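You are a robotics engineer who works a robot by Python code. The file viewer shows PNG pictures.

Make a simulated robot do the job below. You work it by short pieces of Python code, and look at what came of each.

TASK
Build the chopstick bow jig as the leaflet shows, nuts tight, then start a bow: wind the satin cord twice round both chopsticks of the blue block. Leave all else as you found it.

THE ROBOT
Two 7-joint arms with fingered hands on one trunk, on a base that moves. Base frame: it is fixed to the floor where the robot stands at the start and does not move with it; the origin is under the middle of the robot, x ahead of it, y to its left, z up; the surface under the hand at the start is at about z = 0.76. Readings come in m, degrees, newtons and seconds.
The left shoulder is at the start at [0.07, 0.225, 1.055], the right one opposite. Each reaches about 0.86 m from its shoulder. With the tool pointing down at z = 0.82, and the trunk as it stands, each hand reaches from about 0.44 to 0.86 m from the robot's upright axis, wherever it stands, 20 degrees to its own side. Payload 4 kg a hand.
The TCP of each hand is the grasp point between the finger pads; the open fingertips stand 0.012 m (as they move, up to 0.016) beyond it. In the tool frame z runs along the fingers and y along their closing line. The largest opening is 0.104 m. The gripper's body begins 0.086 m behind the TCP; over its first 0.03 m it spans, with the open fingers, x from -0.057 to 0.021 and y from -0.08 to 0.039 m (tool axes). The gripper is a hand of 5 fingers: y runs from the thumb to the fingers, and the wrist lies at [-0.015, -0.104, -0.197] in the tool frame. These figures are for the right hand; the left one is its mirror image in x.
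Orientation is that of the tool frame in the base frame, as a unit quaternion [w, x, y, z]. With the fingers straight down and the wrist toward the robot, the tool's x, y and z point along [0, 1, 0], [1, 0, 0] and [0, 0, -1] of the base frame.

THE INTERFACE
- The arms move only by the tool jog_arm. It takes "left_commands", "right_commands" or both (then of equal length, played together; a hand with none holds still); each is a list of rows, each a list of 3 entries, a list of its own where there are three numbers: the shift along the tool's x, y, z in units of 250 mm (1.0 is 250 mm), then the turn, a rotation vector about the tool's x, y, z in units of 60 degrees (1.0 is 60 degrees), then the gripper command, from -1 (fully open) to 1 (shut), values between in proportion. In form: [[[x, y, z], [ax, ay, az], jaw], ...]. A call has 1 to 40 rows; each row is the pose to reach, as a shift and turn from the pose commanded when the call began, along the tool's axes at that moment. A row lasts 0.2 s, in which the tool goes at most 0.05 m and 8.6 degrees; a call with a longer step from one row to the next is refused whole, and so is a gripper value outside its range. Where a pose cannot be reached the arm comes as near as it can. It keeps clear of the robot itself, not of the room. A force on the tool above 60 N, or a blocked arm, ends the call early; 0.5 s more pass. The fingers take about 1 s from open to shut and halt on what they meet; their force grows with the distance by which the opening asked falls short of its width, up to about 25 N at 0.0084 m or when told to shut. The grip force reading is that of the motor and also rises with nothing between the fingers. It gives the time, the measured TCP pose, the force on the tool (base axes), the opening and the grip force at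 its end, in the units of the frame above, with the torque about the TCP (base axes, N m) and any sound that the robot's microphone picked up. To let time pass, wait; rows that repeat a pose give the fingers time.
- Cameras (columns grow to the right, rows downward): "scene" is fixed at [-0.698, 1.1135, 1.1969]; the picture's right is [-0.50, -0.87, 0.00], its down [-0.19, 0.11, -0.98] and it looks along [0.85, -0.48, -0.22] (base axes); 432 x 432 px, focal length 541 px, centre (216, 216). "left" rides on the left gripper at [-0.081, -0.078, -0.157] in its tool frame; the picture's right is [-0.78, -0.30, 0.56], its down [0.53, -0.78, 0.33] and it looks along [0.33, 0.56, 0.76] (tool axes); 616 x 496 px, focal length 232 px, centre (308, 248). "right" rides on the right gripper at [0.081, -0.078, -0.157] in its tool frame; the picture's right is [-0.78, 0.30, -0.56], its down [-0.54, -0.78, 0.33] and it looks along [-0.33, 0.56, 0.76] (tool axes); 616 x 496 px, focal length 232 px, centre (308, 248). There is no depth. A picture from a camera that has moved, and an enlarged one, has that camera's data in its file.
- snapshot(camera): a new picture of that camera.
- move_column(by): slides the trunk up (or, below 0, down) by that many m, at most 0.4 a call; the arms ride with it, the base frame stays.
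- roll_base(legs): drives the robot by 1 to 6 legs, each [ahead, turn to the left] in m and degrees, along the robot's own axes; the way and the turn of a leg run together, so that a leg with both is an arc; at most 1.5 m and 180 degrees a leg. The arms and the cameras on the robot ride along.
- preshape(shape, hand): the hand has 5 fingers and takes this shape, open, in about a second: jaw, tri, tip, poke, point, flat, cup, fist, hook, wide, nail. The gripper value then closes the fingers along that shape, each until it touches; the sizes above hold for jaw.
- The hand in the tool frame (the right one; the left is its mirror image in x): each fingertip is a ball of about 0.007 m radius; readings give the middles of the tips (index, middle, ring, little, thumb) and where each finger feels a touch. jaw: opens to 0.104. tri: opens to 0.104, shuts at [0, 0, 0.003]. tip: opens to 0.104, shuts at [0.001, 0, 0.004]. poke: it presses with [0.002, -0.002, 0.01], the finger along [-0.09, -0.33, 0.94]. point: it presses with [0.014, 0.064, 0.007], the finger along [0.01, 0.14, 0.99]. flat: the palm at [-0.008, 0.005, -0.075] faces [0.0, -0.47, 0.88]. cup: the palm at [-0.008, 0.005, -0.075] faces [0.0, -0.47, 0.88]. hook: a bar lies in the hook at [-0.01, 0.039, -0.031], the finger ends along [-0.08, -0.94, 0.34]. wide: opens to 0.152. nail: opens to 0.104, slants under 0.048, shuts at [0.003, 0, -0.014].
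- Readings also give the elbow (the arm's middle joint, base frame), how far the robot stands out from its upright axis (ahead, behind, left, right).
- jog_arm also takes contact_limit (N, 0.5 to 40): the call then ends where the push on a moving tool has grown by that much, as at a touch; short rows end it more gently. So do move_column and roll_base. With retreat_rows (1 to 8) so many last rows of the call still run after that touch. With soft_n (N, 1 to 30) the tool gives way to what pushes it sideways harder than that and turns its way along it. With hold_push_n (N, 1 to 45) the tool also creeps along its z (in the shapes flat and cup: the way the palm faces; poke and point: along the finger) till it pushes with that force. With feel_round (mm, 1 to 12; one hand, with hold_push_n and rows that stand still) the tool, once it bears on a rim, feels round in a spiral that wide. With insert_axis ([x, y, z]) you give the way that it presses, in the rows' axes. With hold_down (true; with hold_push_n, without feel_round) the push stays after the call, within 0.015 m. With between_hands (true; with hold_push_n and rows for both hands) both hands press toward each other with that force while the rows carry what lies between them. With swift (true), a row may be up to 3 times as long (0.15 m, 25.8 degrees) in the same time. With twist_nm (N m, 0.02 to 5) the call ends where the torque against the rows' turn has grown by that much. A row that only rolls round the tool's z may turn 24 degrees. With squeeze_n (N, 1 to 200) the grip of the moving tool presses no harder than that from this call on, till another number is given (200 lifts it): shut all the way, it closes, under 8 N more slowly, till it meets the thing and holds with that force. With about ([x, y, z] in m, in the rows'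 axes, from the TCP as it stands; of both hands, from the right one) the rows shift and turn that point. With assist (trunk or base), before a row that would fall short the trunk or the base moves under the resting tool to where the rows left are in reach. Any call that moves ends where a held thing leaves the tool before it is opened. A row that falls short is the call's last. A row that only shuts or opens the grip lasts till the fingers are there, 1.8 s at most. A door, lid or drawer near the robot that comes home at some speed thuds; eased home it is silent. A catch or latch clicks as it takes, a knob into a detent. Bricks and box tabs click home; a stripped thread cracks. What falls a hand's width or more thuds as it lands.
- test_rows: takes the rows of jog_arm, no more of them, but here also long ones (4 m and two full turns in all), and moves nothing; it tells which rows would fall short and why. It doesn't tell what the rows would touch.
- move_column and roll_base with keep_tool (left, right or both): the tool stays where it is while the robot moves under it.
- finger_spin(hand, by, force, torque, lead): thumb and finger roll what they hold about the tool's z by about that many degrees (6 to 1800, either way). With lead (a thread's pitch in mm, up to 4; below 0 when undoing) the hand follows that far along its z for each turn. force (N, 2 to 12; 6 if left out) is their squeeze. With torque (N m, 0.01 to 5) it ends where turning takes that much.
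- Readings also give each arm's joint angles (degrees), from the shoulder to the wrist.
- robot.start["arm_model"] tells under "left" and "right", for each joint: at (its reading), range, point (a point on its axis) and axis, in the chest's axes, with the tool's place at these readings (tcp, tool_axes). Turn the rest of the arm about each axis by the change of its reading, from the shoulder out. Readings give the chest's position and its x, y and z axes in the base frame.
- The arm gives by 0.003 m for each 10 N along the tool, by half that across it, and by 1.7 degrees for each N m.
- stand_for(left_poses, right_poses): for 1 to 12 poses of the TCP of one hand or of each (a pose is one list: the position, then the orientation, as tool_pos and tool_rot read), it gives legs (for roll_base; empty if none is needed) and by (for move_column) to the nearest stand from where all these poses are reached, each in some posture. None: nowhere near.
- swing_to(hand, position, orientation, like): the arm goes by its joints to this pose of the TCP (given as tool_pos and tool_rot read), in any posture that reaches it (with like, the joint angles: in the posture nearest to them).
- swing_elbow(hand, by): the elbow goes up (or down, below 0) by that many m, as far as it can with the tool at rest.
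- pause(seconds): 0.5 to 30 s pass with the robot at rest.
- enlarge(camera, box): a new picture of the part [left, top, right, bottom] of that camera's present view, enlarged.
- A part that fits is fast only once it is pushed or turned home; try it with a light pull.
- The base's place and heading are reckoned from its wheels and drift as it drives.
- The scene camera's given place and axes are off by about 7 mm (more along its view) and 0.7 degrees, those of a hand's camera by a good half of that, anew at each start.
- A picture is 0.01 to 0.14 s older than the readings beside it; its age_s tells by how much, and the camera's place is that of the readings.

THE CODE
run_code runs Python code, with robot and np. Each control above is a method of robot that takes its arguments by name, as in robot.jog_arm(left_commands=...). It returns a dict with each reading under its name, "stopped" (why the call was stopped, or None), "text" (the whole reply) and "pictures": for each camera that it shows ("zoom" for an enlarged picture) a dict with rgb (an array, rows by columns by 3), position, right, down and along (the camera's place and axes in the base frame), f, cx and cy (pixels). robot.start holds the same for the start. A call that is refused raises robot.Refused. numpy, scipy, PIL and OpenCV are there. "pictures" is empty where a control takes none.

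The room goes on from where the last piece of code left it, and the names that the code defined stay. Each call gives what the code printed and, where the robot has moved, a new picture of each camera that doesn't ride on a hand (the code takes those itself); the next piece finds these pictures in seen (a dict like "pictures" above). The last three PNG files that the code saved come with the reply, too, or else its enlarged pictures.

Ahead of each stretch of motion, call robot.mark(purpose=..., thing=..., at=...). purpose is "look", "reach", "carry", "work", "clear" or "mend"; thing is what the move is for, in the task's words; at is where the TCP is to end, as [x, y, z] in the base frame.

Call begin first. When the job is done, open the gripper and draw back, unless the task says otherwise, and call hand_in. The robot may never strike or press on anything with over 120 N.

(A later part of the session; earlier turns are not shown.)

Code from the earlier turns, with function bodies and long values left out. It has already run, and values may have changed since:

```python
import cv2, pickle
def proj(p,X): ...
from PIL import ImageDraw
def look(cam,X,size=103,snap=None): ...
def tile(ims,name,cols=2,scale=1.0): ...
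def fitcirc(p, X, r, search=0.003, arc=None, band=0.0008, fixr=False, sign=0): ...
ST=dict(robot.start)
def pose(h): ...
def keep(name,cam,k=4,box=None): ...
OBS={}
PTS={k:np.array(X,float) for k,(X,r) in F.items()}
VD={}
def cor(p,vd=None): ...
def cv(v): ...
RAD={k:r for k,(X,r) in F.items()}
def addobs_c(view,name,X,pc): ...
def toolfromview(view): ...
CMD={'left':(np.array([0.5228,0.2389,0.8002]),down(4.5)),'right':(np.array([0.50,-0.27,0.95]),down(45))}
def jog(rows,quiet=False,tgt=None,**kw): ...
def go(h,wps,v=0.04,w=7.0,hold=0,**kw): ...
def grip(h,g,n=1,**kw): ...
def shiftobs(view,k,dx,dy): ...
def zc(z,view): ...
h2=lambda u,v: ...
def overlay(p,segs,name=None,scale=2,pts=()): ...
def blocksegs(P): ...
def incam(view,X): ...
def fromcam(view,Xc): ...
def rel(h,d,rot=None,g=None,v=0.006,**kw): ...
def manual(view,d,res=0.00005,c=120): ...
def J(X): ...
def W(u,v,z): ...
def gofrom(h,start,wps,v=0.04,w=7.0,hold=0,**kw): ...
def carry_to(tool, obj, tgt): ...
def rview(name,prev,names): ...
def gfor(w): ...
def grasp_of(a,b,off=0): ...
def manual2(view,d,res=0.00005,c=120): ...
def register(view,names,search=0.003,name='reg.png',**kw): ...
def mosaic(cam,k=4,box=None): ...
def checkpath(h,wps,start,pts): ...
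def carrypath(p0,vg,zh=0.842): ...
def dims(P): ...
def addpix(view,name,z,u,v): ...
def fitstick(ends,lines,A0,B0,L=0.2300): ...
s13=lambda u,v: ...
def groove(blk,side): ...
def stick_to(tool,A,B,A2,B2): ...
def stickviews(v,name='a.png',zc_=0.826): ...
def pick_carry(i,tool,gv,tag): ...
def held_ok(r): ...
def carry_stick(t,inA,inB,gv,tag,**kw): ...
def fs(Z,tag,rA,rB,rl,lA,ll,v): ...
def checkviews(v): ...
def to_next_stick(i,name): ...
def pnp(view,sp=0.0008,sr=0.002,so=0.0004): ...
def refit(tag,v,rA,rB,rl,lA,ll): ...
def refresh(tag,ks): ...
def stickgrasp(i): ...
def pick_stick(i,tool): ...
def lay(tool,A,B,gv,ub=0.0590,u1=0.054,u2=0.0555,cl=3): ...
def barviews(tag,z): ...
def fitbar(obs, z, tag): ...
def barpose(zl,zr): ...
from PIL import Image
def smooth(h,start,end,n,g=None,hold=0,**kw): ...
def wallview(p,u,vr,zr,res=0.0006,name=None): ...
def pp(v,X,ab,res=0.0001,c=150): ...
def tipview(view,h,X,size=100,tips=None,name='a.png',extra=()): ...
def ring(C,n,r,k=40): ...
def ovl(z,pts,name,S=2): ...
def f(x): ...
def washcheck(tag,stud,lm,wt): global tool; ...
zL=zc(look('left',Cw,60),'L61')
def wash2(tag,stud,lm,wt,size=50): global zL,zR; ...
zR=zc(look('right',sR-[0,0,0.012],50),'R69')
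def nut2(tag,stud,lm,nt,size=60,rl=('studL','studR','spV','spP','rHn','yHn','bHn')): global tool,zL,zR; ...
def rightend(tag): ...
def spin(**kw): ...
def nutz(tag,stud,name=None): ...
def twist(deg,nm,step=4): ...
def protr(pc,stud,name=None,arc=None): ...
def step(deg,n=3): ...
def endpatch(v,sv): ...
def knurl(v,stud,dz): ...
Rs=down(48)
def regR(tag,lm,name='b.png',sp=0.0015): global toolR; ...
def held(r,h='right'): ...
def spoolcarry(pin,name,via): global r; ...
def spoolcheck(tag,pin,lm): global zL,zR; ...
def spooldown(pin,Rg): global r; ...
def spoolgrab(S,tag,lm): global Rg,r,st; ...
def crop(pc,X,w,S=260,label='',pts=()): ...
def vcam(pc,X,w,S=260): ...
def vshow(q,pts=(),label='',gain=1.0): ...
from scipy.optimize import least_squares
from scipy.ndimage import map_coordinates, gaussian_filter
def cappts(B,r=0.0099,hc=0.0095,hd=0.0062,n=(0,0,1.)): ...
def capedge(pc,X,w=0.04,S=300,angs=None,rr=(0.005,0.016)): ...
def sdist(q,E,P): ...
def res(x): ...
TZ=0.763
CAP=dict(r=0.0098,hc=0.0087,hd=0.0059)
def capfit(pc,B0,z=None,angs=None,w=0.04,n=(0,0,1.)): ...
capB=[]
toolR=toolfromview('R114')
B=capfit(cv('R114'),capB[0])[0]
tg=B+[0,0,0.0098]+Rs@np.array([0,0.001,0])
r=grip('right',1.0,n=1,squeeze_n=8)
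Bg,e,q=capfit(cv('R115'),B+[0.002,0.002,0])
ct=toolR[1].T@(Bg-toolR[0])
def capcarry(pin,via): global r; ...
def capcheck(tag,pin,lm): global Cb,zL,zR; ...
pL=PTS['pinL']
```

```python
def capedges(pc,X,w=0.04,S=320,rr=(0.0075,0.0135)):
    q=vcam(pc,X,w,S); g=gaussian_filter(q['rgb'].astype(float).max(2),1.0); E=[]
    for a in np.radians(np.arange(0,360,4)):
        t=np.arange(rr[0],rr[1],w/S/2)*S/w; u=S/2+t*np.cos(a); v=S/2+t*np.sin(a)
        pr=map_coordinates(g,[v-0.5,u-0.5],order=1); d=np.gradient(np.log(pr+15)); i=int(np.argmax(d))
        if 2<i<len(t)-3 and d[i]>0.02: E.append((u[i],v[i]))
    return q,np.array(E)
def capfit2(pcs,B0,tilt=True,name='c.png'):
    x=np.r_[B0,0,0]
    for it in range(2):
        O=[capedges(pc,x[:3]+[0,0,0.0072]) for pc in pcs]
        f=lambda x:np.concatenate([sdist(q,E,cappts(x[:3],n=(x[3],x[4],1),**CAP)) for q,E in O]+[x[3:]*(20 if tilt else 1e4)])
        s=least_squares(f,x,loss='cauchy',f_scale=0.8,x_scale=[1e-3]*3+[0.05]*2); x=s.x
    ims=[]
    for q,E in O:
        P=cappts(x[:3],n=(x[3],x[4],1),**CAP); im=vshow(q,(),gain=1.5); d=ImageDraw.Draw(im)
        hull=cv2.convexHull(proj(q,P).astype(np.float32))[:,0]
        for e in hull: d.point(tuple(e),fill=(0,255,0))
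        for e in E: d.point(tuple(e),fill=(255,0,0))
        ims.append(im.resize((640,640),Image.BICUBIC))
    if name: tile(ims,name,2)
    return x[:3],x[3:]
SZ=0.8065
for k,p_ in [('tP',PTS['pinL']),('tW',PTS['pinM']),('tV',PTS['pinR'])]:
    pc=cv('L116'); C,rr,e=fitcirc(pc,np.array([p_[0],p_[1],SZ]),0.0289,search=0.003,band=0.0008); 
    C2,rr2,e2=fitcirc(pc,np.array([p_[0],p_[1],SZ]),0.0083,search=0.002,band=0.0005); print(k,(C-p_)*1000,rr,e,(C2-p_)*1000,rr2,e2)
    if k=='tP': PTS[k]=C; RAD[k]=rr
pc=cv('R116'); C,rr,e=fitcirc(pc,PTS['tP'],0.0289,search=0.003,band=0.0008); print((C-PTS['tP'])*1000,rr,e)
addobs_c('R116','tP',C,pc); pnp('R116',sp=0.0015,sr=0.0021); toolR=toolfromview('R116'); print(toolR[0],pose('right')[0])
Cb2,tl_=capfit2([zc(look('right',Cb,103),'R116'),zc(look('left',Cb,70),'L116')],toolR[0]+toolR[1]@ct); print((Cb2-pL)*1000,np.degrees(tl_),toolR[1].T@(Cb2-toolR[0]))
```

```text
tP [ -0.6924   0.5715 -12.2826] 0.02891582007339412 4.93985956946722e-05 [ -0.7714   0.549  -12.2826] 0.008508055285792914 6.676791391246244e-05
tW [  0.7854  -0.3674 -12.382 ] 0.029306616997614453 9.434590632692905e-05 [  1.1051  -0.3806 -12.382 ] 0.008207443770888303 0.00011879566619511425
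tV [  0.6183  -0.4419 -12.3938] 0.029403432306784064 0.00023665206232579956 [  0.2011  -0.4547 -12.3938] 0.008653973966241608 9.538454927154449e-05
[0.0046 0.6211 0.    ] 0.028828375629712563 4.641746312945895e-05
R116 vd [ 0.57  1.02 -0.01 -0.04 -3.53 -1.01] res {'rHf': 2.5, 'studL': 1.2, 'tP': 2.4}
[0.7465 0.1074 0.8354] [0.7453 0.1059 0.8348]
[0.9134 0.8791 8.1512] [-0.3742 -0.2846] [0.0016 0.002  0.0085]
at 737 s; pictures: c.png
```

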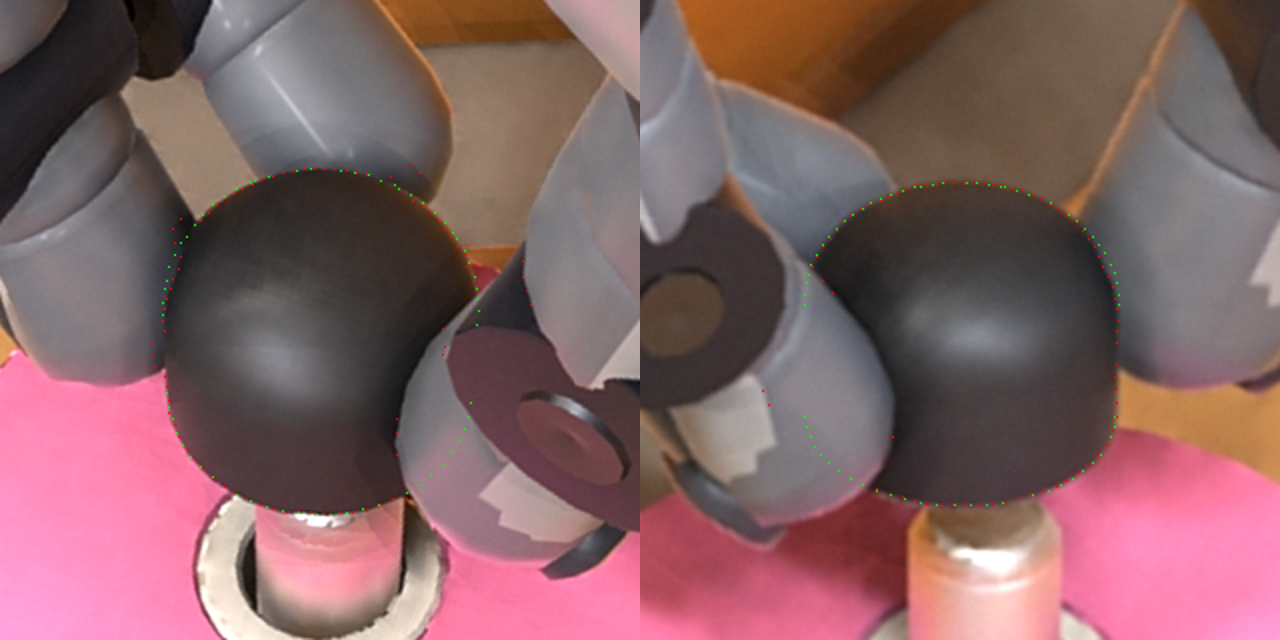

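```python
def planes_xy(items):
    A=[];b=[]
    for q,u,v in items:
        d=q['along']+(u-q['cx'])/q['f']*q['right']+(v-q['cy'])/q['f']*q['down']; n=np.array([-d[1],d[0]]); n/=np.linalg.norm(n)
        A.append(n); b.append(n@q['position'][:2])
    return np.linalg.solve(np.array(A),np.array(b))
qs=[vcam(cv(k),Cb2+[0,0,0.0072],0.04,320) for k in ['R116','L116']]
sxy=planes_xy([(qs[0],329/2,560/2),(qs[1],344.5/2,600/2)]); print((sxy-pL[:2])*1000,(Cb2[:2]-sxy)*1000)
pin_=np.r_[sxy,pL[2]]
ct=toolR[1].T@(Cb2-toolR[0]); Rg=toolR[1]
pf=lambda dz: pin_+[0,0,dz]-Rg@ct
r=gofrom('right',toolR,[(pf(0.004),Rg,None,0.002),(pf(-0.003),Rg,None,0.0012),(pf(-0.012),Rg,None,0.0015)],contact_limit=3,squeeze_n=14)
print((pose('right')[0]+Rg@ct-pin_)*1000)
zR=zc(look('right',Cb,103),'R116')
a=look('right',pin_,103); b=look('left',pin_,70)
tile([Image.fromarray(a['rgb']),Image.fromarray(b['rgb']).resize((616,496))],'a.png',2)
```

```text
[-0.5678  0.2065] [1.4812 0.6726]
t=738.8 right: pos [0.7429 0.1062 0.8262] yaw 48.06 z [-0.0037  0.0014 -1.    ] F [0.2, -0.7, 0.8] T [0.0, -0.02, -0.01] w 0.0074 g 12.2 stop stopped in row 8 (right hand): the force on the tool changed by as much as was asked; the commanded pose now lies on the row's line, as far along as the tool got
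    right_touch: [[0.0084, 0.009, 0.0033], [-0.0052, 0.0075, 0.006], -, -, [0.0021, -0.0078, 0.0033]] | right joints allow a turn about the tool's z of: [70.0, -20.0] | stopped in row 8 (right hand): the force on the tool changed by as much as was asked; the commanded pose now lies on the row's line, as far along as the tool got
    meas-cmd mm [0. 0. 0.] deg [0. 0. 0.]
[-2.1466 -0.5328 -1.049 ]
at 739 s; pictures: scene, a.png
```

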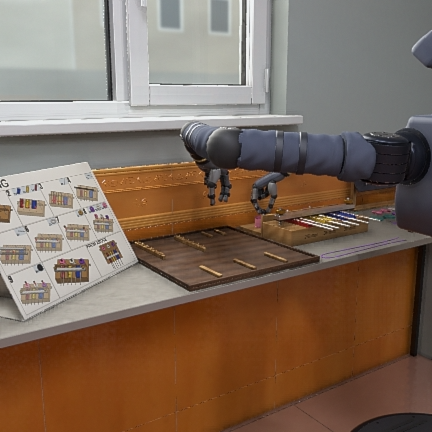

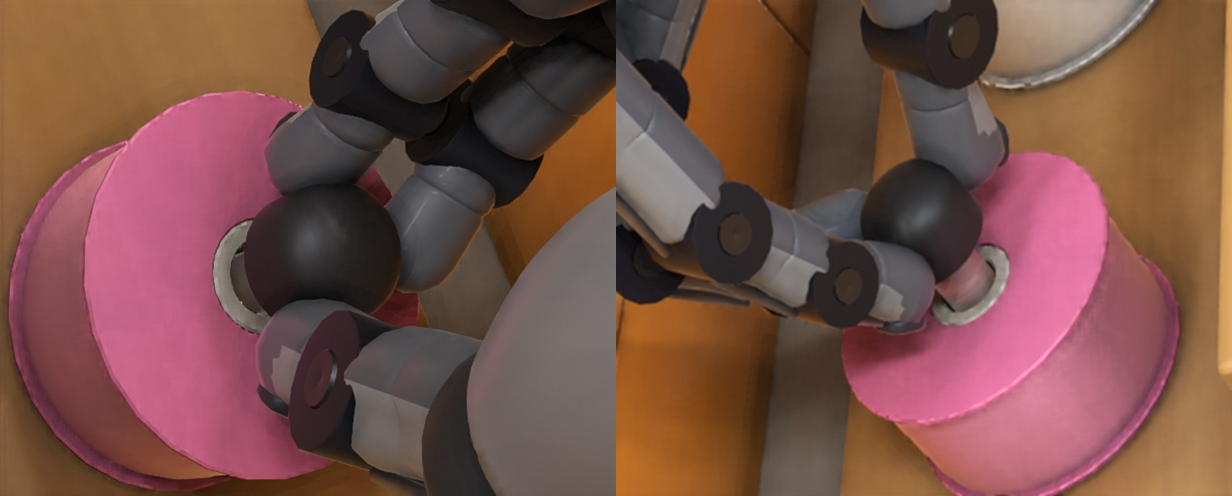

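```python
def capmeas(tag,pin,lmR,B0,tp):
    global toolR
    keep('R'+tag,'right'); VD['R'+tag]=np.zeros(6); register('R'+tag,lmR,name=None,sp=0.0015,sr=0.0021)
    pc=cv('R'+tag); C,rr,e=fitcirc(pc,PTS[tp],0.0289,search=0.003,band=0.0008)
    if abs(rr-0.0289)<0.0004: addobs_c('R'+tag,tp,C,pc); pnp('R'+tag,sp=0.0015,sr=0.0021)
    toolR=toolfromview('R'+tag)
    keep('L'+tag,'left'); VD['L'+tag]=np.zeros(6); register('L'+tag,['rHn','yHn','yHf','studL'],name=None,sp=0.002,sr=0.002)
    if B0 is None: B0=toolR[0]+toolR[1]@ct
    C,tl=capfit2([zc(look('right',B0,103),'R'+tag),zc(look('left',B0,70),'L'+tag)],B0)
    print('cap base - pin top',np.round((C-pin)*1000,2),'tilt',np.degrees(tl),'in tool',toolR[1].T@(C-toolR[0]))
    return C
C=capmeas('117',pin_,['rHf','yHf','rHn','yHn','studL'],None,'tP')
```

```text
R117 vd [ 0.98  0.01  0.39  0.82 -2.06  3.39] res {'rHf': 0.5, 'studL': 0.4}
R117 vd [ 0.51  0.04  0.33  0.32 -5.02  0.47] res {'rHf': 1.8, 'studL': 1.0, 'tP': 1.3}
L117 vd [ 1.54  1.23  0.6  -0.31 -0.04  0.89] res {'rHn': 0.7, 'yHn': 0.7, 'yHf': 0.6, 'studL': 0.3}
cap base - pin top [-0.91  0.38  0.48] tilt [-0.3272  0.7658] in tool [0.0019 0.002  0.0081]
at 739 s; pictures: c.png
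```

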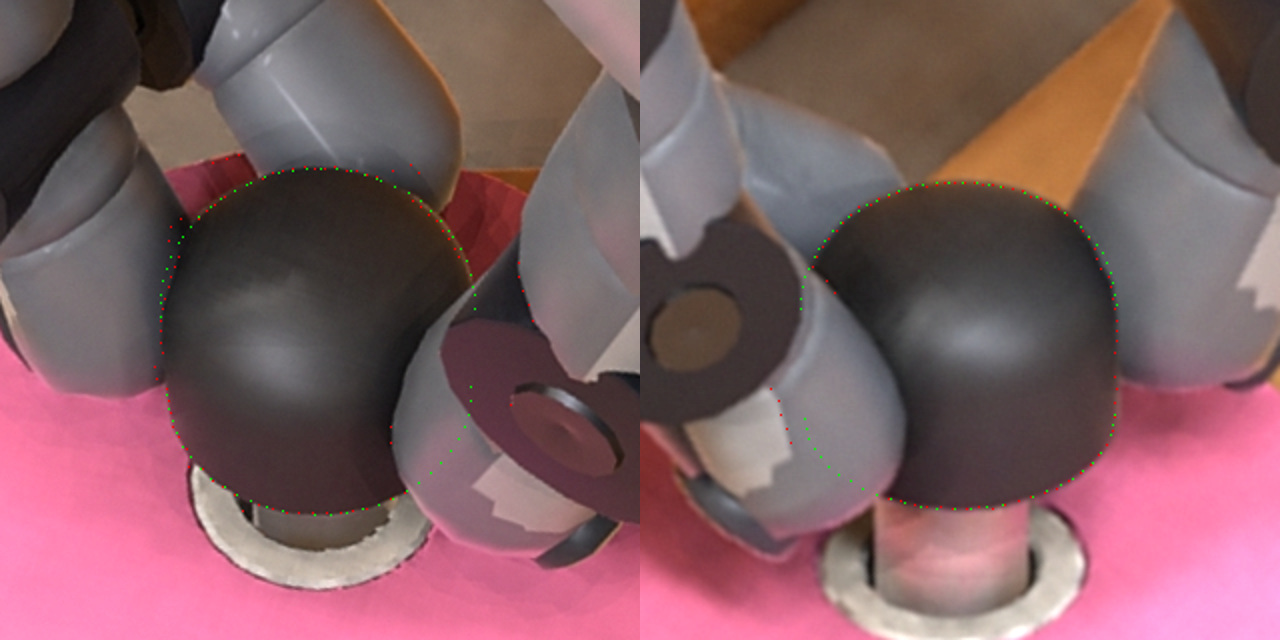

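```python
robot.mark(purpose='work',thing='cap',at=[0.7437,0.1058,0.816])
p0=pose('right')[0]
d=Rg.T@np.array([0.0007,-0.0004,0])/0.25
r=jog({'right':[[[float(d[0]),float(d[1]),0],[0,0,0],1.0]]*8},hold_push_n=7,squeeze_n=18)
print((pose('right')[0]-p0)*1000); print(r['text'][:1200])
C=capmeas('118',pin_,['rHf','yHf','rHn','yHn','studL'],None,'tP')
```

```text
t=740.6 right: pos [0.7453 0.1061 0.8189] yaw 48.06 z [-0.0004  0.0044 -1.    ] F [2.0, -1.3, 5.3] T [0.02, -0.05, 0.05] w 0.0064 g 17.9 stop None
    left_mean force: [-0.13, -0.29, 0.2] | right_mean force: [2.59, -0.73, 2.98] | right_touch: [[0.0068, 0.0102, 0.0043], [-0.0045, 0.0058, 0.0066], -, -, [0.0025, -0.0079, 0.0017]] | right joints allow a turn about the tool's z of: [70.0, -20.0]
    meas-cmd mm [0. 0. 0.] deg [0. 0. 0.]
[ 2.4 -0.1 -7.3]
time_s: 740.6
left_tool_pos: [0.6581, 0.3311, 0.8983]
left_tool_rot: [-0.001, 0.965, 0.26, -0.002]
left_ft_force: [-0.1, 0.1, 0.4]
left_mean force: [-0.13, -0.29, 0.2]
left_wrist_torque: [0.0, 0.0, 0.01]
left_width: 0.0468
left_grasp_force: 0.2
left_shape: tri
left_fingertips: [[-0.0074, 0.0297, 0.0045], [0.0091, 0.0298, 0.0038], [0.0255, -0.0067, -0.056], [0.0368, -0.0083, -0.0619], [0.0005, -0.0326, 0.0029]]
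left_joint angles: [97.5, 60.6, -95.6, 78.0, 119.9, -65.3, -47.9]
left_elbow: [0.3178, 0.5019, 1.085]
right_tool_pos: [0.7453, 0.1061, 0.8189]
right_tool_rot: [-0.001, 0.358, 0.934, 0.002]
right_ft_force: [2.0, -1.3, 5.3]
right_mean force: [2.59, -0.73, 2.98]
right_wrist_torque: [0.02, -0.05, 0.05]
right_width: 0.0064
right_grasp_force: 17.9
right_shape: tri
right_fingertips: [[0.0098, 0.013, 0.0049], [-0.0088, 0.0083, 0.0035], [-0.0252, -0.0048, -0.065], [-0.0373, -0.0053, -0.0699], [0.0005, -0.0121, 0.0037]]
right_touch: [[0.0068, 0.0102, 0.0043], [-0.0045, 0.0058, 0.0066], -, -, [0.0025, -0.0079, 0.0017]]
right_joint angles: [80.7, -1.2, -79.9, 47.7, 76.5, -54.1, -0.2]
right_elbow: [0.4656, -0.1992, 1.0133]
right joints allow a turn about the tool's z of: [70.0, -20.0]
tru
R118 vd [-0.05  0.93  0.3   0.22  0.03 -0.04] res {'studL': 0.0}
R118 vd [ 0.06  0.74  0.93 -0.22  0.26 -1.26] res {'studL': 0.1, 'tP': 0.2}
L118 vd [ 1.46  1.15  0.7  -0.2   0.02  1.04] res {'rHn': 0.7, 'yHn': 0.8, 'yHf': 0.7, 'studL': 0.3}
cap base - pin top [ 0.15 -0.06 -7.04] tilt [0.6245 0.6053] in tool [0.0022 0.0023 0.0078]
at 741 s; pictures: scene, c.png
```

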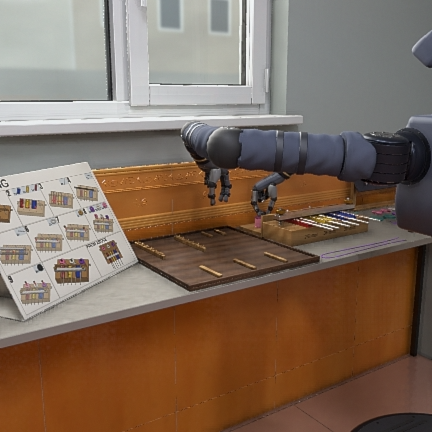

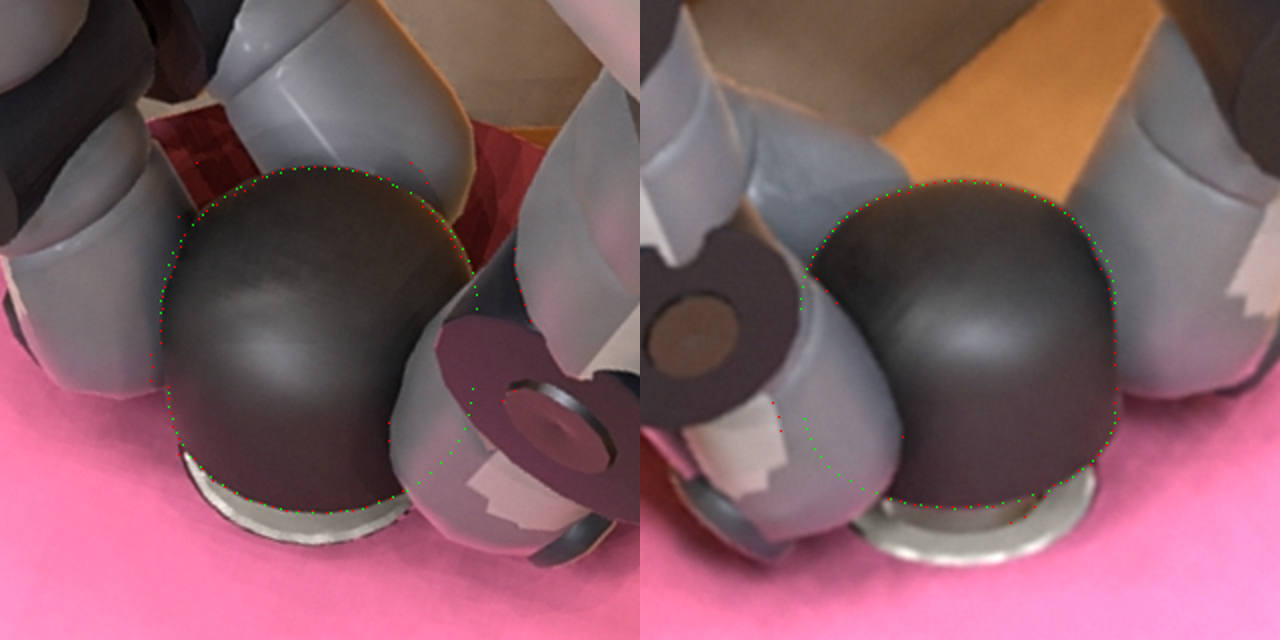

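```python
p0=pose('right')[0]
r=jog({'right':[[[0,0,0],[0,0,0],1.0]]*7},hold_push_n=14,squeeze_n=25)
print((pose('right')[0]-p0)*1000); print([l for l in r['text'].split('\n') if 'sound' in l or 'click' in l or 'hear' in l], r.keys())
C=capmeas('119',pin_,['rHf','yHf','rHn','yHn','studL'],None,'tP')
```

```text
t=742.5 right: pos [0.744  0.1055 0.8159] yaw 47.91 z [ 0.0062  0.0105 -0.9999] F [0.7, -2.4, 12.5] T [0.2, -0.02, 0.15] w 0.0067 g 24.9 stop None
    left_mean force: [0.08, 0.18, 0.01] | right_mean force: [3.71, -2.98, 11.03] | right_touch: [[0.006, 0.0116, 0.0057], [-0.0054, 0.0042, 0.0045], -, -, [-0.0006, -0.007, 0.002]] | right joints allow a turn about the tool's z of: [70.0, -20.0] | heard: snap
    meas-cmd mm [0. 0. 0.] deg [0. 0. 0.]
[-1.3 -0.6 -3. ]
['heard: snap'] dict_keys(['stopped', 'text', 'time_s', 'left_tool_pos', 'left_tool_rot', 'left_ft_force', 'left_mean force', 'left_wrist_torque', 'left_width', 'left_grasp_force', 'left_shape', 'left_fingertips', 'left_joint angles', 'left_elbow', 'right_tool_pos', 'right_tool_rot', 'right_ft_force', 'right_mean force', 'right_wrist_torque', 'right_width', 'right_grasp_force', 'right_shape', 'right_fingertips', 'right_touch', 'right_joint angles', 'right_elbow', "right joints allow a turn about the tool's z of", 'trunk travel left (down, up)', 'robot x, y, heading', 'stands out', 'chest position', 'chest axes', 'heard', 'pictures'])
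R119 vd [-0.06 -0.21 -0.06 -0.05  0.01  0.01] res {'studL': 0.0}
R119 vd [-0.13 -0.08 -0.46  0.38 -0.32  1.25] res {'studL': 0.1, 'tP': 0.2}
L119 vd [ 0.08 -0.32 -0.08 -0.48  0.22 -0.83] res {'rHn': 0.9, 'yHn': 0.6, 'yHf': 0.3, 'studL': 0.2}
cap base - pin top [ 0.23  0.23 -8.33] tilt [-3.0391  1.3749] in tool [0.0013 0.0023 0.0053]
at 743 s; pictures: scene, c.png
```

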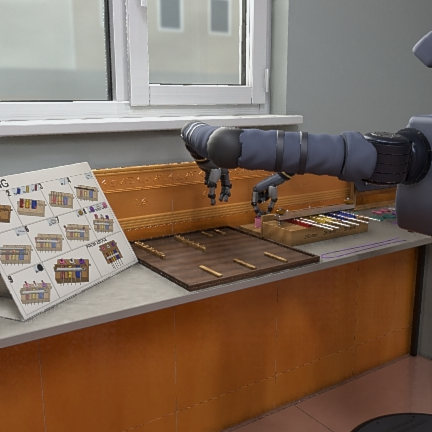

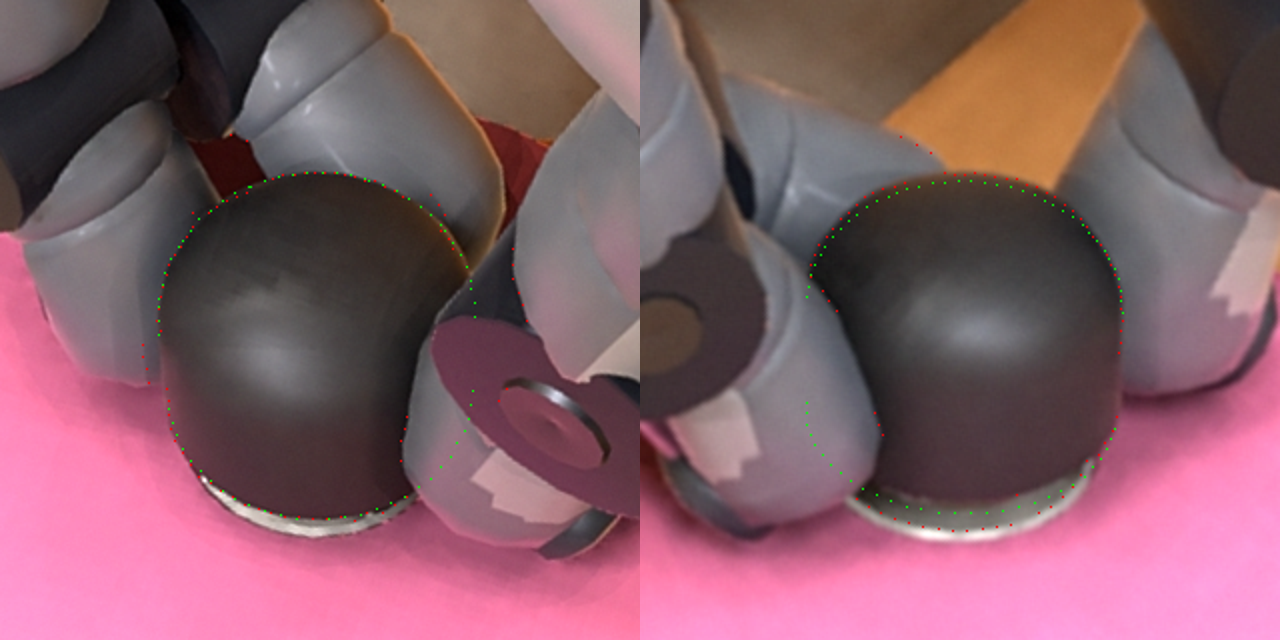

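```python
def cappull():
    global r
    p0=pose('right')[0]
    r=go('right',[(CMD['right'][0]+[0,0,0.0032],None,None,0.0016)],hold=2,squeeze_n=8); f0=r['right_mean force'][2]
    r=go('right',[(CMD['right'][0]+[0,0,0.004],None,None,0.0006)],contact_limit=max(1.5,2.5+f0),hold=1)
    print('rise mm',np.round((pose('right')[0]-p0)*1000,1),r.get('heard'))
cappull()
C=capmeas('120',pin_,['rHf','yHf','rHn','yHn','studL'],C,'tP')
```

```text
t=744.0 right: pos [0.7449 0.1061 0.8158] yaw 48.06 z [ 0.0021  0.0056 -1.    ] F [1.3, -1.6, 9.1] T [0.1, -0.01, 0.01] w 0.0082 g 8.2 stop None
    left_mean force: [-0.04, 0.11, 0.23] | right_mean force: [2.54, -2.8, 10.18] | right_touch: [[0.007, 0.0122, 0.0062], [-0.0051, 0.0062, 0.0028], -, -, [0.0022, -0.0091, 0.0028]] | right joints allow a turn about the tool's z of: [70.0, -20.0]
    meas-cmd mm [ 0.9  0.6 -3.3] deg [-0.28  0.23  0.15]
t=746.0 right: pos [0.7449 0.1062 0.8162] yaw 47.91 z [-0.0023  0.0052 -1.    ] F [3.1, -2.3, 4.1] T [0.06, -0.06, -0.01] w 0.0076 g 7.6 stop None
    right_touch: [[0.0071, 0.0115, 0.0062], [-0.0049, 0.007, 0.0034], -, -, [0.0021, -0.008, 0.0019]] | right joints allow a turn about the tool's z of: [70.0, -20.0]
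    meas-cmd mm [ 0.9  0.7 -6.9] deg [-0.3   0.49  0.  ]
rise mm [0.9 0.7 0.3] None
R120 vd [ 0.74  0.46 -0.06  0.75 -1.35  2.05] res {'rHf': 0.3, 'studL': 0.2}
R120 vd [ 0.47  0.54 -0.18 -0.12 -2.8  -0.6 ] res {'rHf': 2.7, 'studL': 1.2, 'tP': 2.9}
L120 vd [ 1.85 -0.66  0.19 -1.29 -0.45  0.71] res {'rHn': 1.1, 'yHn': 0.5, 'yHf': 0.2, 'studL': 0.5}
cap base - pin top [ 0.19  0.15 -7.77] tilt [-0.4072 -0.1385] in tool [0.0026 0.0027 0.0061]
at 746 s; pictures: scene, c.png
```

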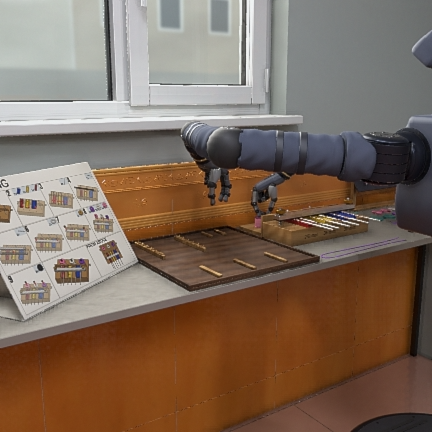

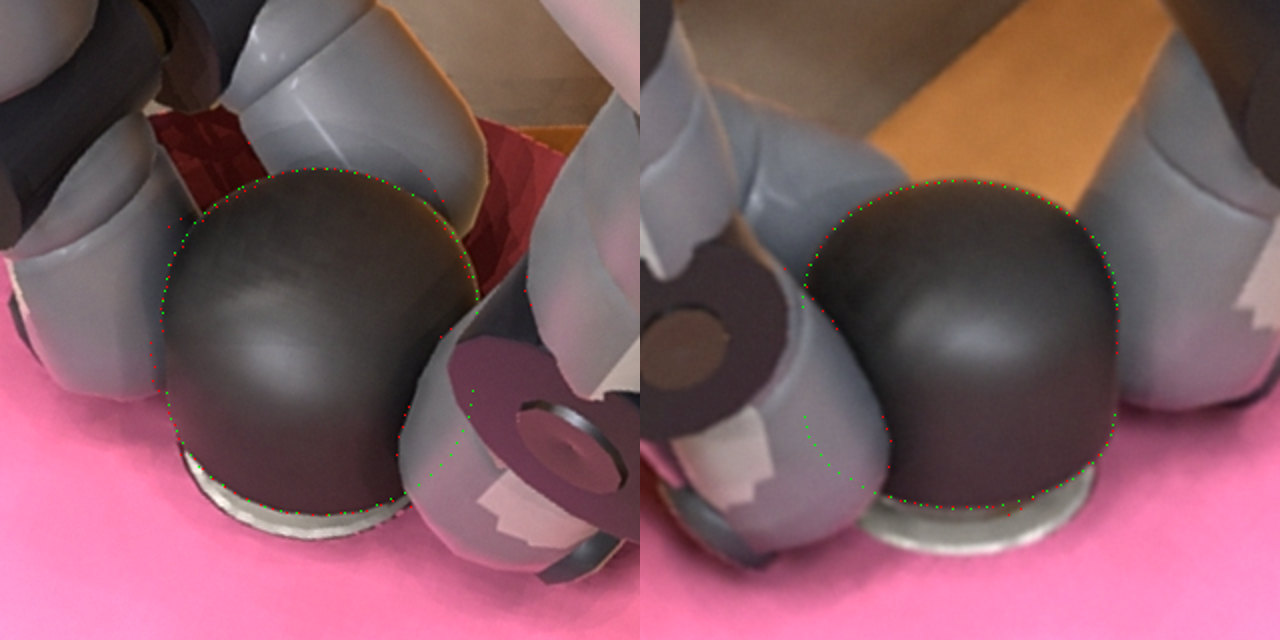

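```python
r=go('right',[(CMD['right'][0]+[0,0,0.007],None,None,0.001)],contact_limit=6.5,hold=2)
C=capmeas('121',pin_,['rHf','yHf','rHn','yHn','studL'],C,'tP')
```

```text
t=748.6 right: pos [0.7453 0.105  0.8171] yaw 48.06 z [-0.0037  0.0014 -1.    ] F [3.7, -0.4, -0.6] T [0.01, -0.04, -0.04] w 0.0067 g 8.1 stop stopped in row 10 (right hand): the force on the tool changed by as much as was asked; the commanded pose now lies on the row's line, as far along as the tool got
    right_touch: [[0.0087, 0.0106, 0.0054], [-0.004, 0.0081, 0.0028], -, -, [0.0023, -0.0067, 0.0021]] | right joints allow a turn about the tool's z of: [70.0, -20.0] | stopped in row 10 (right hand): the force on the tool changed by as much as was asked; the commanded pose now lies on the row's line, as far along as the tool got
    meas-cmd mm [0. 0. 0.] deg [0. 0. 0.]
R121 vd [ 0.85 -0.66  0.67  0.42 -1.56  2.38] res {'rHf': 0.4, 'studL': 0.3}
R121 vd [ 0.61 -0.56  0.52 -0.51 -2.69 -0.16] res {'rHf': 2.9, 'studL': 1.2, 'tP': 2.7}
L121 vd [ 0.74 -0.23 -0.91 -0.7  -1.05  0.42] res {'rHn': 0.5, 'yHf': 0.4, 'studL': 0.4}
cap base - pin top [ 0.05  0.01 -8.05] tilt [0.0791 0.1134] in tool [0.0025 0.0028 0.0072]
at 749 s; pictures: scene, c.png
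```

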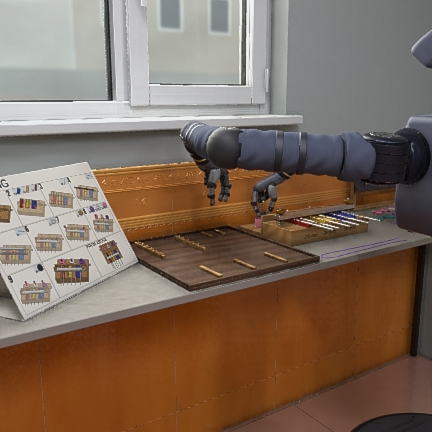

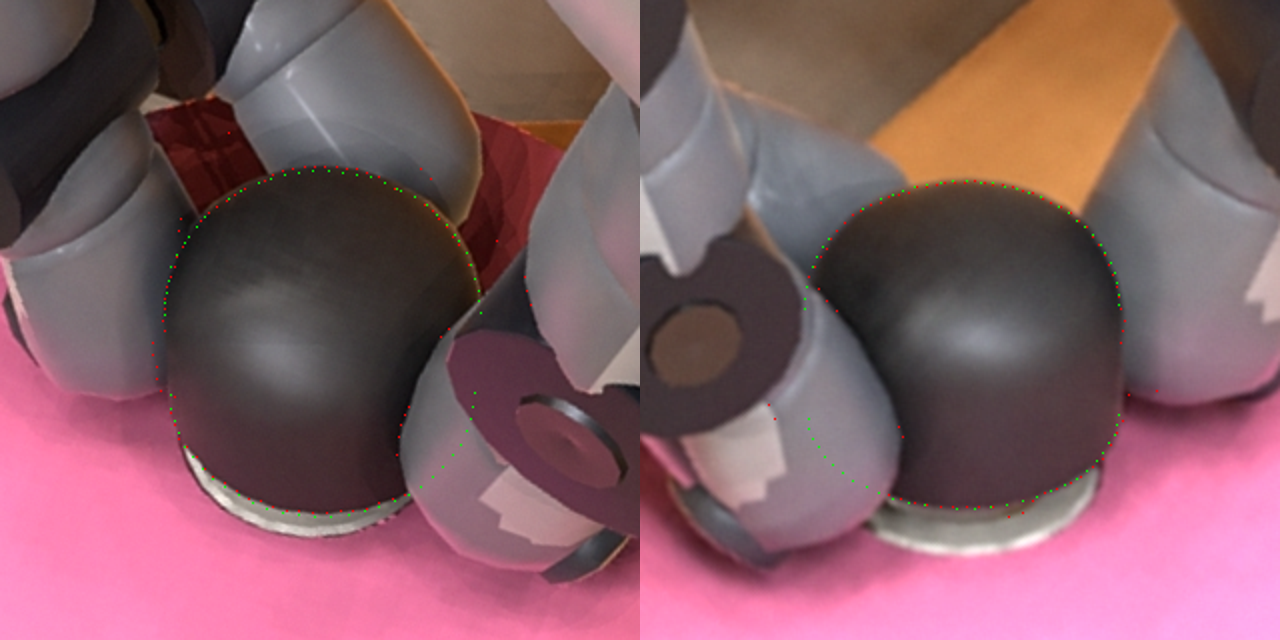

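```python
PTS['pinL']=pin_.copy()
def capleave(via,c):
    global r
    p=pose('right')[0]
    robot.mark(purpose='clear',thing='cap',at=[float(p[0]),float(p[1]),float(p[2]+0.03)])
    r=grip('right',gfor(0.034))
    r=go('right',[(p+[0,0,0.032],None,None,0.014)])
    if c is None: return
    robot.mark(purpose='reach',thing='cap',at=[float(c[0]),float(c[1]),TZ+0.011])
    r=go('right',via+[(c+[0.012,0.006,0.06],None,gfor(0.036),0.04),(c+[0.0012,-0.0012,0.034],Rs,gfor(0.036),0.015)])
def caphover(tag,c):
    global B
    regR(tag,['studR','bHn','yHn'],name=None)
    B,e,q=capfit(cv('R'+tag),c); print('cap',B,e,(B-c)*1000)
    tipview('R'+tag,'right',B+[0,0,0.015],160,extra=cappts(B,**CAP)[::4])
capleave([((0.725,0.03,0.888),None,None,0.04),((0.63,-0.17,0.905),None,None,0.045),((0.54,-0.27,0.86),None,None,0.045)],capB[1])
caphover('122',capB[1])
```

```text
t=750.1 right: pos [0.7441 0.1055 0.8196] yaw 47.95 z [-0.0056  0.0022 -1.    ] F [0.0, -0.7, -0.3] T [0.02, -0.02, 0.02] w 0.0352 g 0.0 stop None
    left_mean force: [0.02, -0.12, 0.13] | right_mean force: [1.5, -0.24, -0.33] | right joints allow a turn about the tool's z of: [70.0, -20.0]
    meas-cmd mm [-1.2  0.5  2.5] deg [ 0.04  0.11 -0.11]
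t=751.4 right: pos [0.7443 0.1051 0.8501] yaw 47.95 z [-0.0056  0.0022 -1.    ] F [0.8, -0.4, 1.1] T [0.03, 0.03, 0.01] w 0.0343 g 0.0 stop None
    right joints allow a turn about the tool's z of: [70.0, -30.0]
    meas-cmd mm [-1.   0.1  1. ] deg [ 0.04  0.11 -0.11]
t=754.7 right: pos [ 0.4834 -0.2969  0.7996] yaw 47.95 z [-0.0075  0.0029 -1.    ] F [0.3, -0.5, 0.4] T [-0.03, 0.01, 0.0] w 0.0361 g 0.0 stop None
    right joints allow a turn about the tool's z of: [150.0, -180.0]
    meas-cmd mm [-1.5  0.4  2.6] deg [ 0.16  0.43 -0.05]
R122 vd [ 2.   -0.01 -0.21  8.46  4.95 -1.41] res {'studR': 2.4, 'bHn': 4.5, 'yHn': 1.0}
R122 vd [ 0.78 -0.46 -1.01  8.92  1.49 -2.1 ] res {'studR': 0.7, 'yHn': 0.8}
toolR [ 0.4844 -0.2954  0.7986] read [ 0.4834 -0.2969  0.7996] 48.01 [-0.0053  0.0099 -0.9999]
cap [ 0.4821 -0.2948  0.763 ] 1.2452788149348066 [-1.6618  1.2605  0.    ]
at 755 s; pictures: scene, a.png
```

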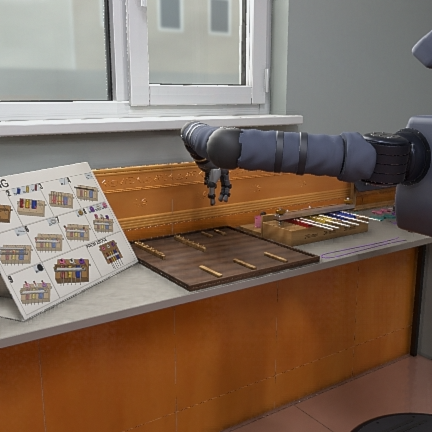

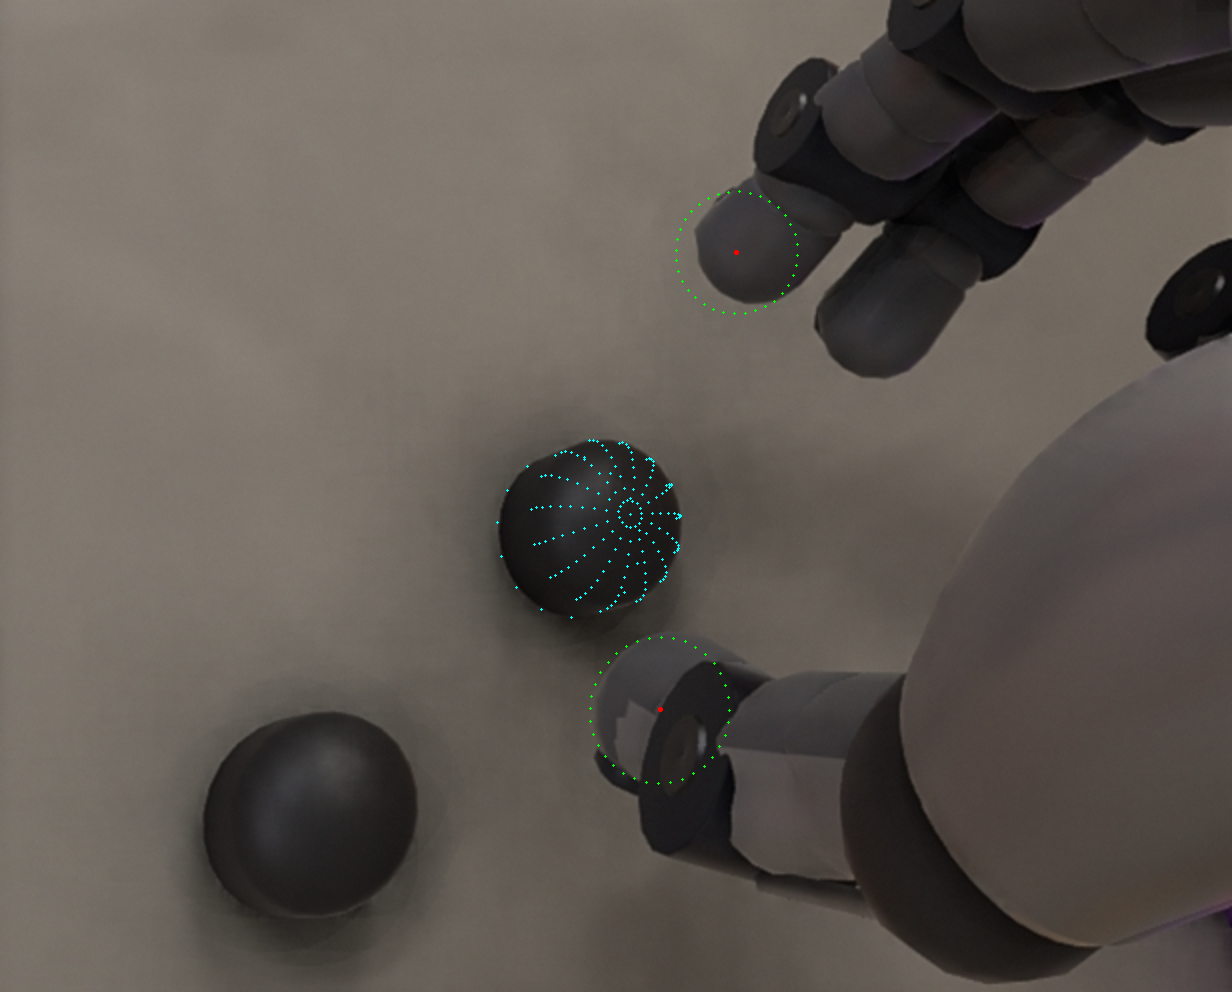

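```python
def capreg(view,idx,extra=[]):
    global toolR
    for k in [k for k in OBS if k[0]==view]: del OBS[k]
    VD[view]=np.zeros(6); pc=cv(view)
    for i in idx:
        Bi,e,q=capfit(pc,capB[i]); Bi,e,q=capfit(pc,Bi); print(i,(Bi-capB[i])*1000,e)
        PTS['cap%d'%i]=capB[i]+[0,0,0.007]; addobs_c(view,'cap%d'%i,Bi+[0,0,0.007],pc)
    pnp(view,sp=0.0015,sr=0.0021); toolR=toolfromview(view); print('toolR',toolR[0],pose('right')[0])
capreg('R122',[1,2])
def capgrab(B,tag):
    global r,ct,Rg,toolR
    tg=B+[0,0,0.0112]+Rs@np.array([0,-0.0005,0])
    off=toolR[0]-pose('right')[0]
    r=gofrom('right',toolR,[(tg+[0,0,0.016],Rs,gfor(0.031),0.008),(tg+[0,0,0.004],Rs,None,0.005),(tg,Rs,None,0.002)],contact_limit=2)
    print(pose('right')[0]+off-tg)
    r=grip('right',1.0,n=1,squeeze_n=10)
    toolR=(pose('right')[0]+off,pose('right')[1]); Rg=toolR[1]
    ct=np.array([0.0016,0.002,0.0098])
    return held(r)
if capgrab(capB[1],'123'):
    pM=np.r_[PTS['pinM'][:2]+[0.0003,-0.0001],0.8189]
    capcarry(pM,[((0.52,-0.28,0.85),None,None,0.035),((0.65,-0.19,0.905),None,None,0.045),((0.738,-0.07,0.885),None,None,0.045)])
    PTS['tW']=np.r_[pM[:2],SZ]
    C=capmeas('124',pM,['rHf','yHf','bHf','yHn'],pM+[0,0,0.007],'tW')
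```

```text
1 [-1.4267  0.3198  0.    ] 0.7848043607376525
2 [-1.1613  0.5474  0.    ] 0.7097860833124017
R122 vd [ 0.59 -0.41  1.26 -0.2  -0.36  0.79] res {'cap1': 0.4, 'cap2': 0.4}
toolR [ 0.4845 -0.2965  0.8011] [ 0.4834 -0.2969  0.7996]
t=756.5 right: pos [ 0.4811 -0.2965  0.7723] yaw 47.55 z [-0.0014 -0.0037 -1.    ] F [0.1, -1.0, 0.3] T [0.01, 0.01, 0.0] w 0.0331 g 0.0 stop None
    right joints allow a turn about the tool's z of: [150.0, -180.0]
    meas-cmd mm [-2.8  0.8  2.2] deg [-0.17  0.28 -0.28]
[-0.0012  0.0004 -0.0004]
t=757.8 right: pos [ 0.4812 -0.2964  0.7723] yaw 47.55 z [-0.0007 -0.0019 -1.    ] F [-0.2, 0.1, 1.4] T [0.04, 0.0, 0.0] w 0.0118 g 10.1 stop None
    left_mean force: [-0.1, -0.25, -0.04] | right_mean force: [0.09, -0.01, 0.47] | right_touch: [[0.0056, 0.0068, 0.0065], [-0.0056, 0.0067, 0.0039], -, -, [-0.0007, -0.0111, 0.0021]] | right joints allow a turn about the tool's z of: [150.0, -180.0]
    meas-cmd mm [-2.7  0.9  2.2] deg [-0.06  0.24 -0.28]
t=761.6 right: pos [0.7517 0.0009 0.8353] yaw 47.55 z [-0.0007 -0.0019 -1.    ] F [0.2, -1.1, -0.7] T [-0.01, -0.02, 0.02] w 0.0099 g 7.3 stop None
    right_touch: [[0.0055, 0.0047, 0.003], [-0.0054, 0.0066, 0.0039], -, -, [-0.001, -0.0116, 0.0017]] | right joints allow a turn about the tool's z of: [110.0, -40.0]
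    meas-cmd mm [-1.7 -0.8  1.8] deg [-0.06  0.24 -0.28]
[[0.0055, 0.0047, 0.003], [-0.0054, 0.0066, 0.0039], None, None, [-0.001, -0.0116, 0.0017]]
R124 vd [ 0.82 -0.33  1.26  0.88 -0.09  0.47] res {'rHf': 0.3, 'yHf': 0.4, 'bHf': 0.2}
R124 vd [ 1.41 -0.21  1.22  0.22  3.42  0.63] res {'rHf': 0.7, 'yHf': 0.6, 'bHf': 0.5, 'tW': 1.4}
L124 vd [ 1.   -0.82 -0.64 -1.03 -0.47  0.35] res {'rHn': 1.3, 'yHn': 0.5, 'yHf': 0.2, 'studL': 0.6}
cap base - pin top [-3.29  0.36 11.46] tilt [7.9011 3.4237] in tool [0.0037 0.0012 0.005 ]
at 762 s; pictures: scene, c.png
```

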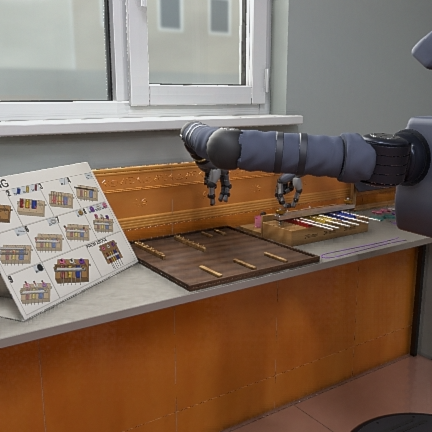

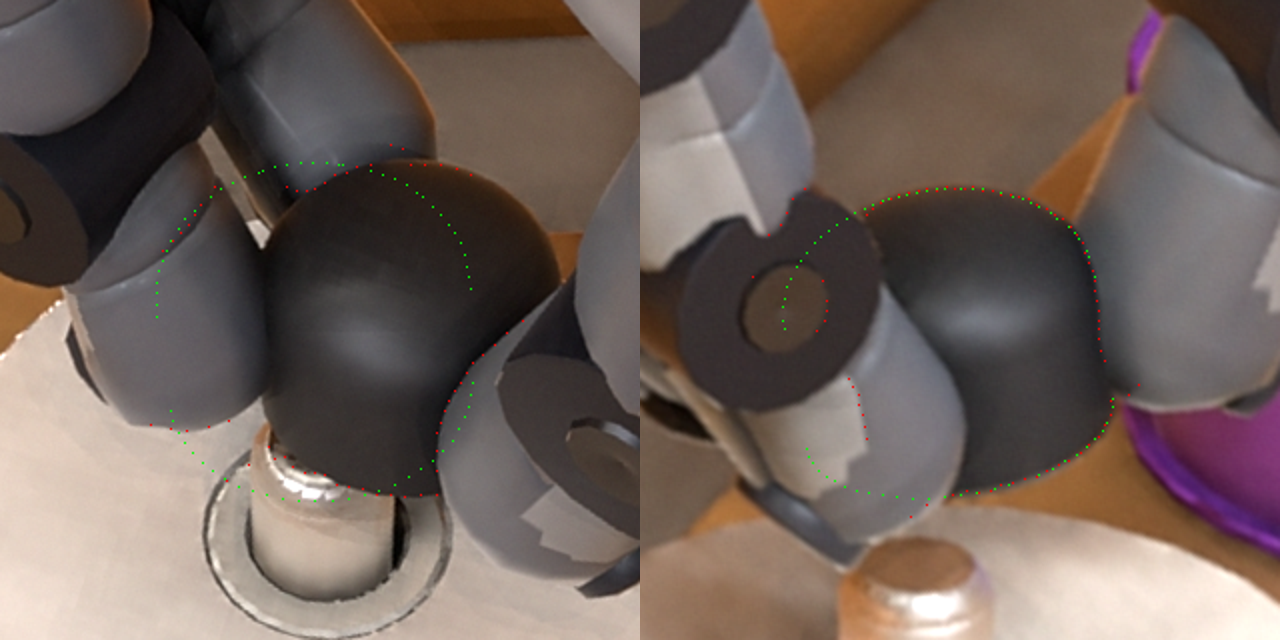

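```python
def capm2(tag,B0,pin):
    global zR,zL
    zR=zc(look('right',B0,103),'R'+tag); zL=zc(look('left',B0,70),'L'+tag)
    C,tl=capfit2([zR,zL],B0)
    print('cap base - pin top',np.round((C-pin)*1000,2),'tilt',np.degrees(tl),'in tool',toolR[1].T@(C-toolR[0]))
    ims=[]
    for z in (zR,zL):
        q=vcam(z,pin,0.03,600); ims.append(vshow(q,np.vstack([ring(pin,[0,0,1],0.0037,40),ring(pin-[0,0,0.0124],[0,0,1],0.00465,40)])))
    tile(ims,'b.png',2)
    return C
C=capm2('124',pM+[-0.002,-0.0055,0.008],pM)
```

```text
cap base - pin top [-0.17 -5.39  8.07] tilt [5.0905 2.8401] in tool [-0.0024 -0.0009  0.0084]
at 762 s; pictures: c.png, b.png
```

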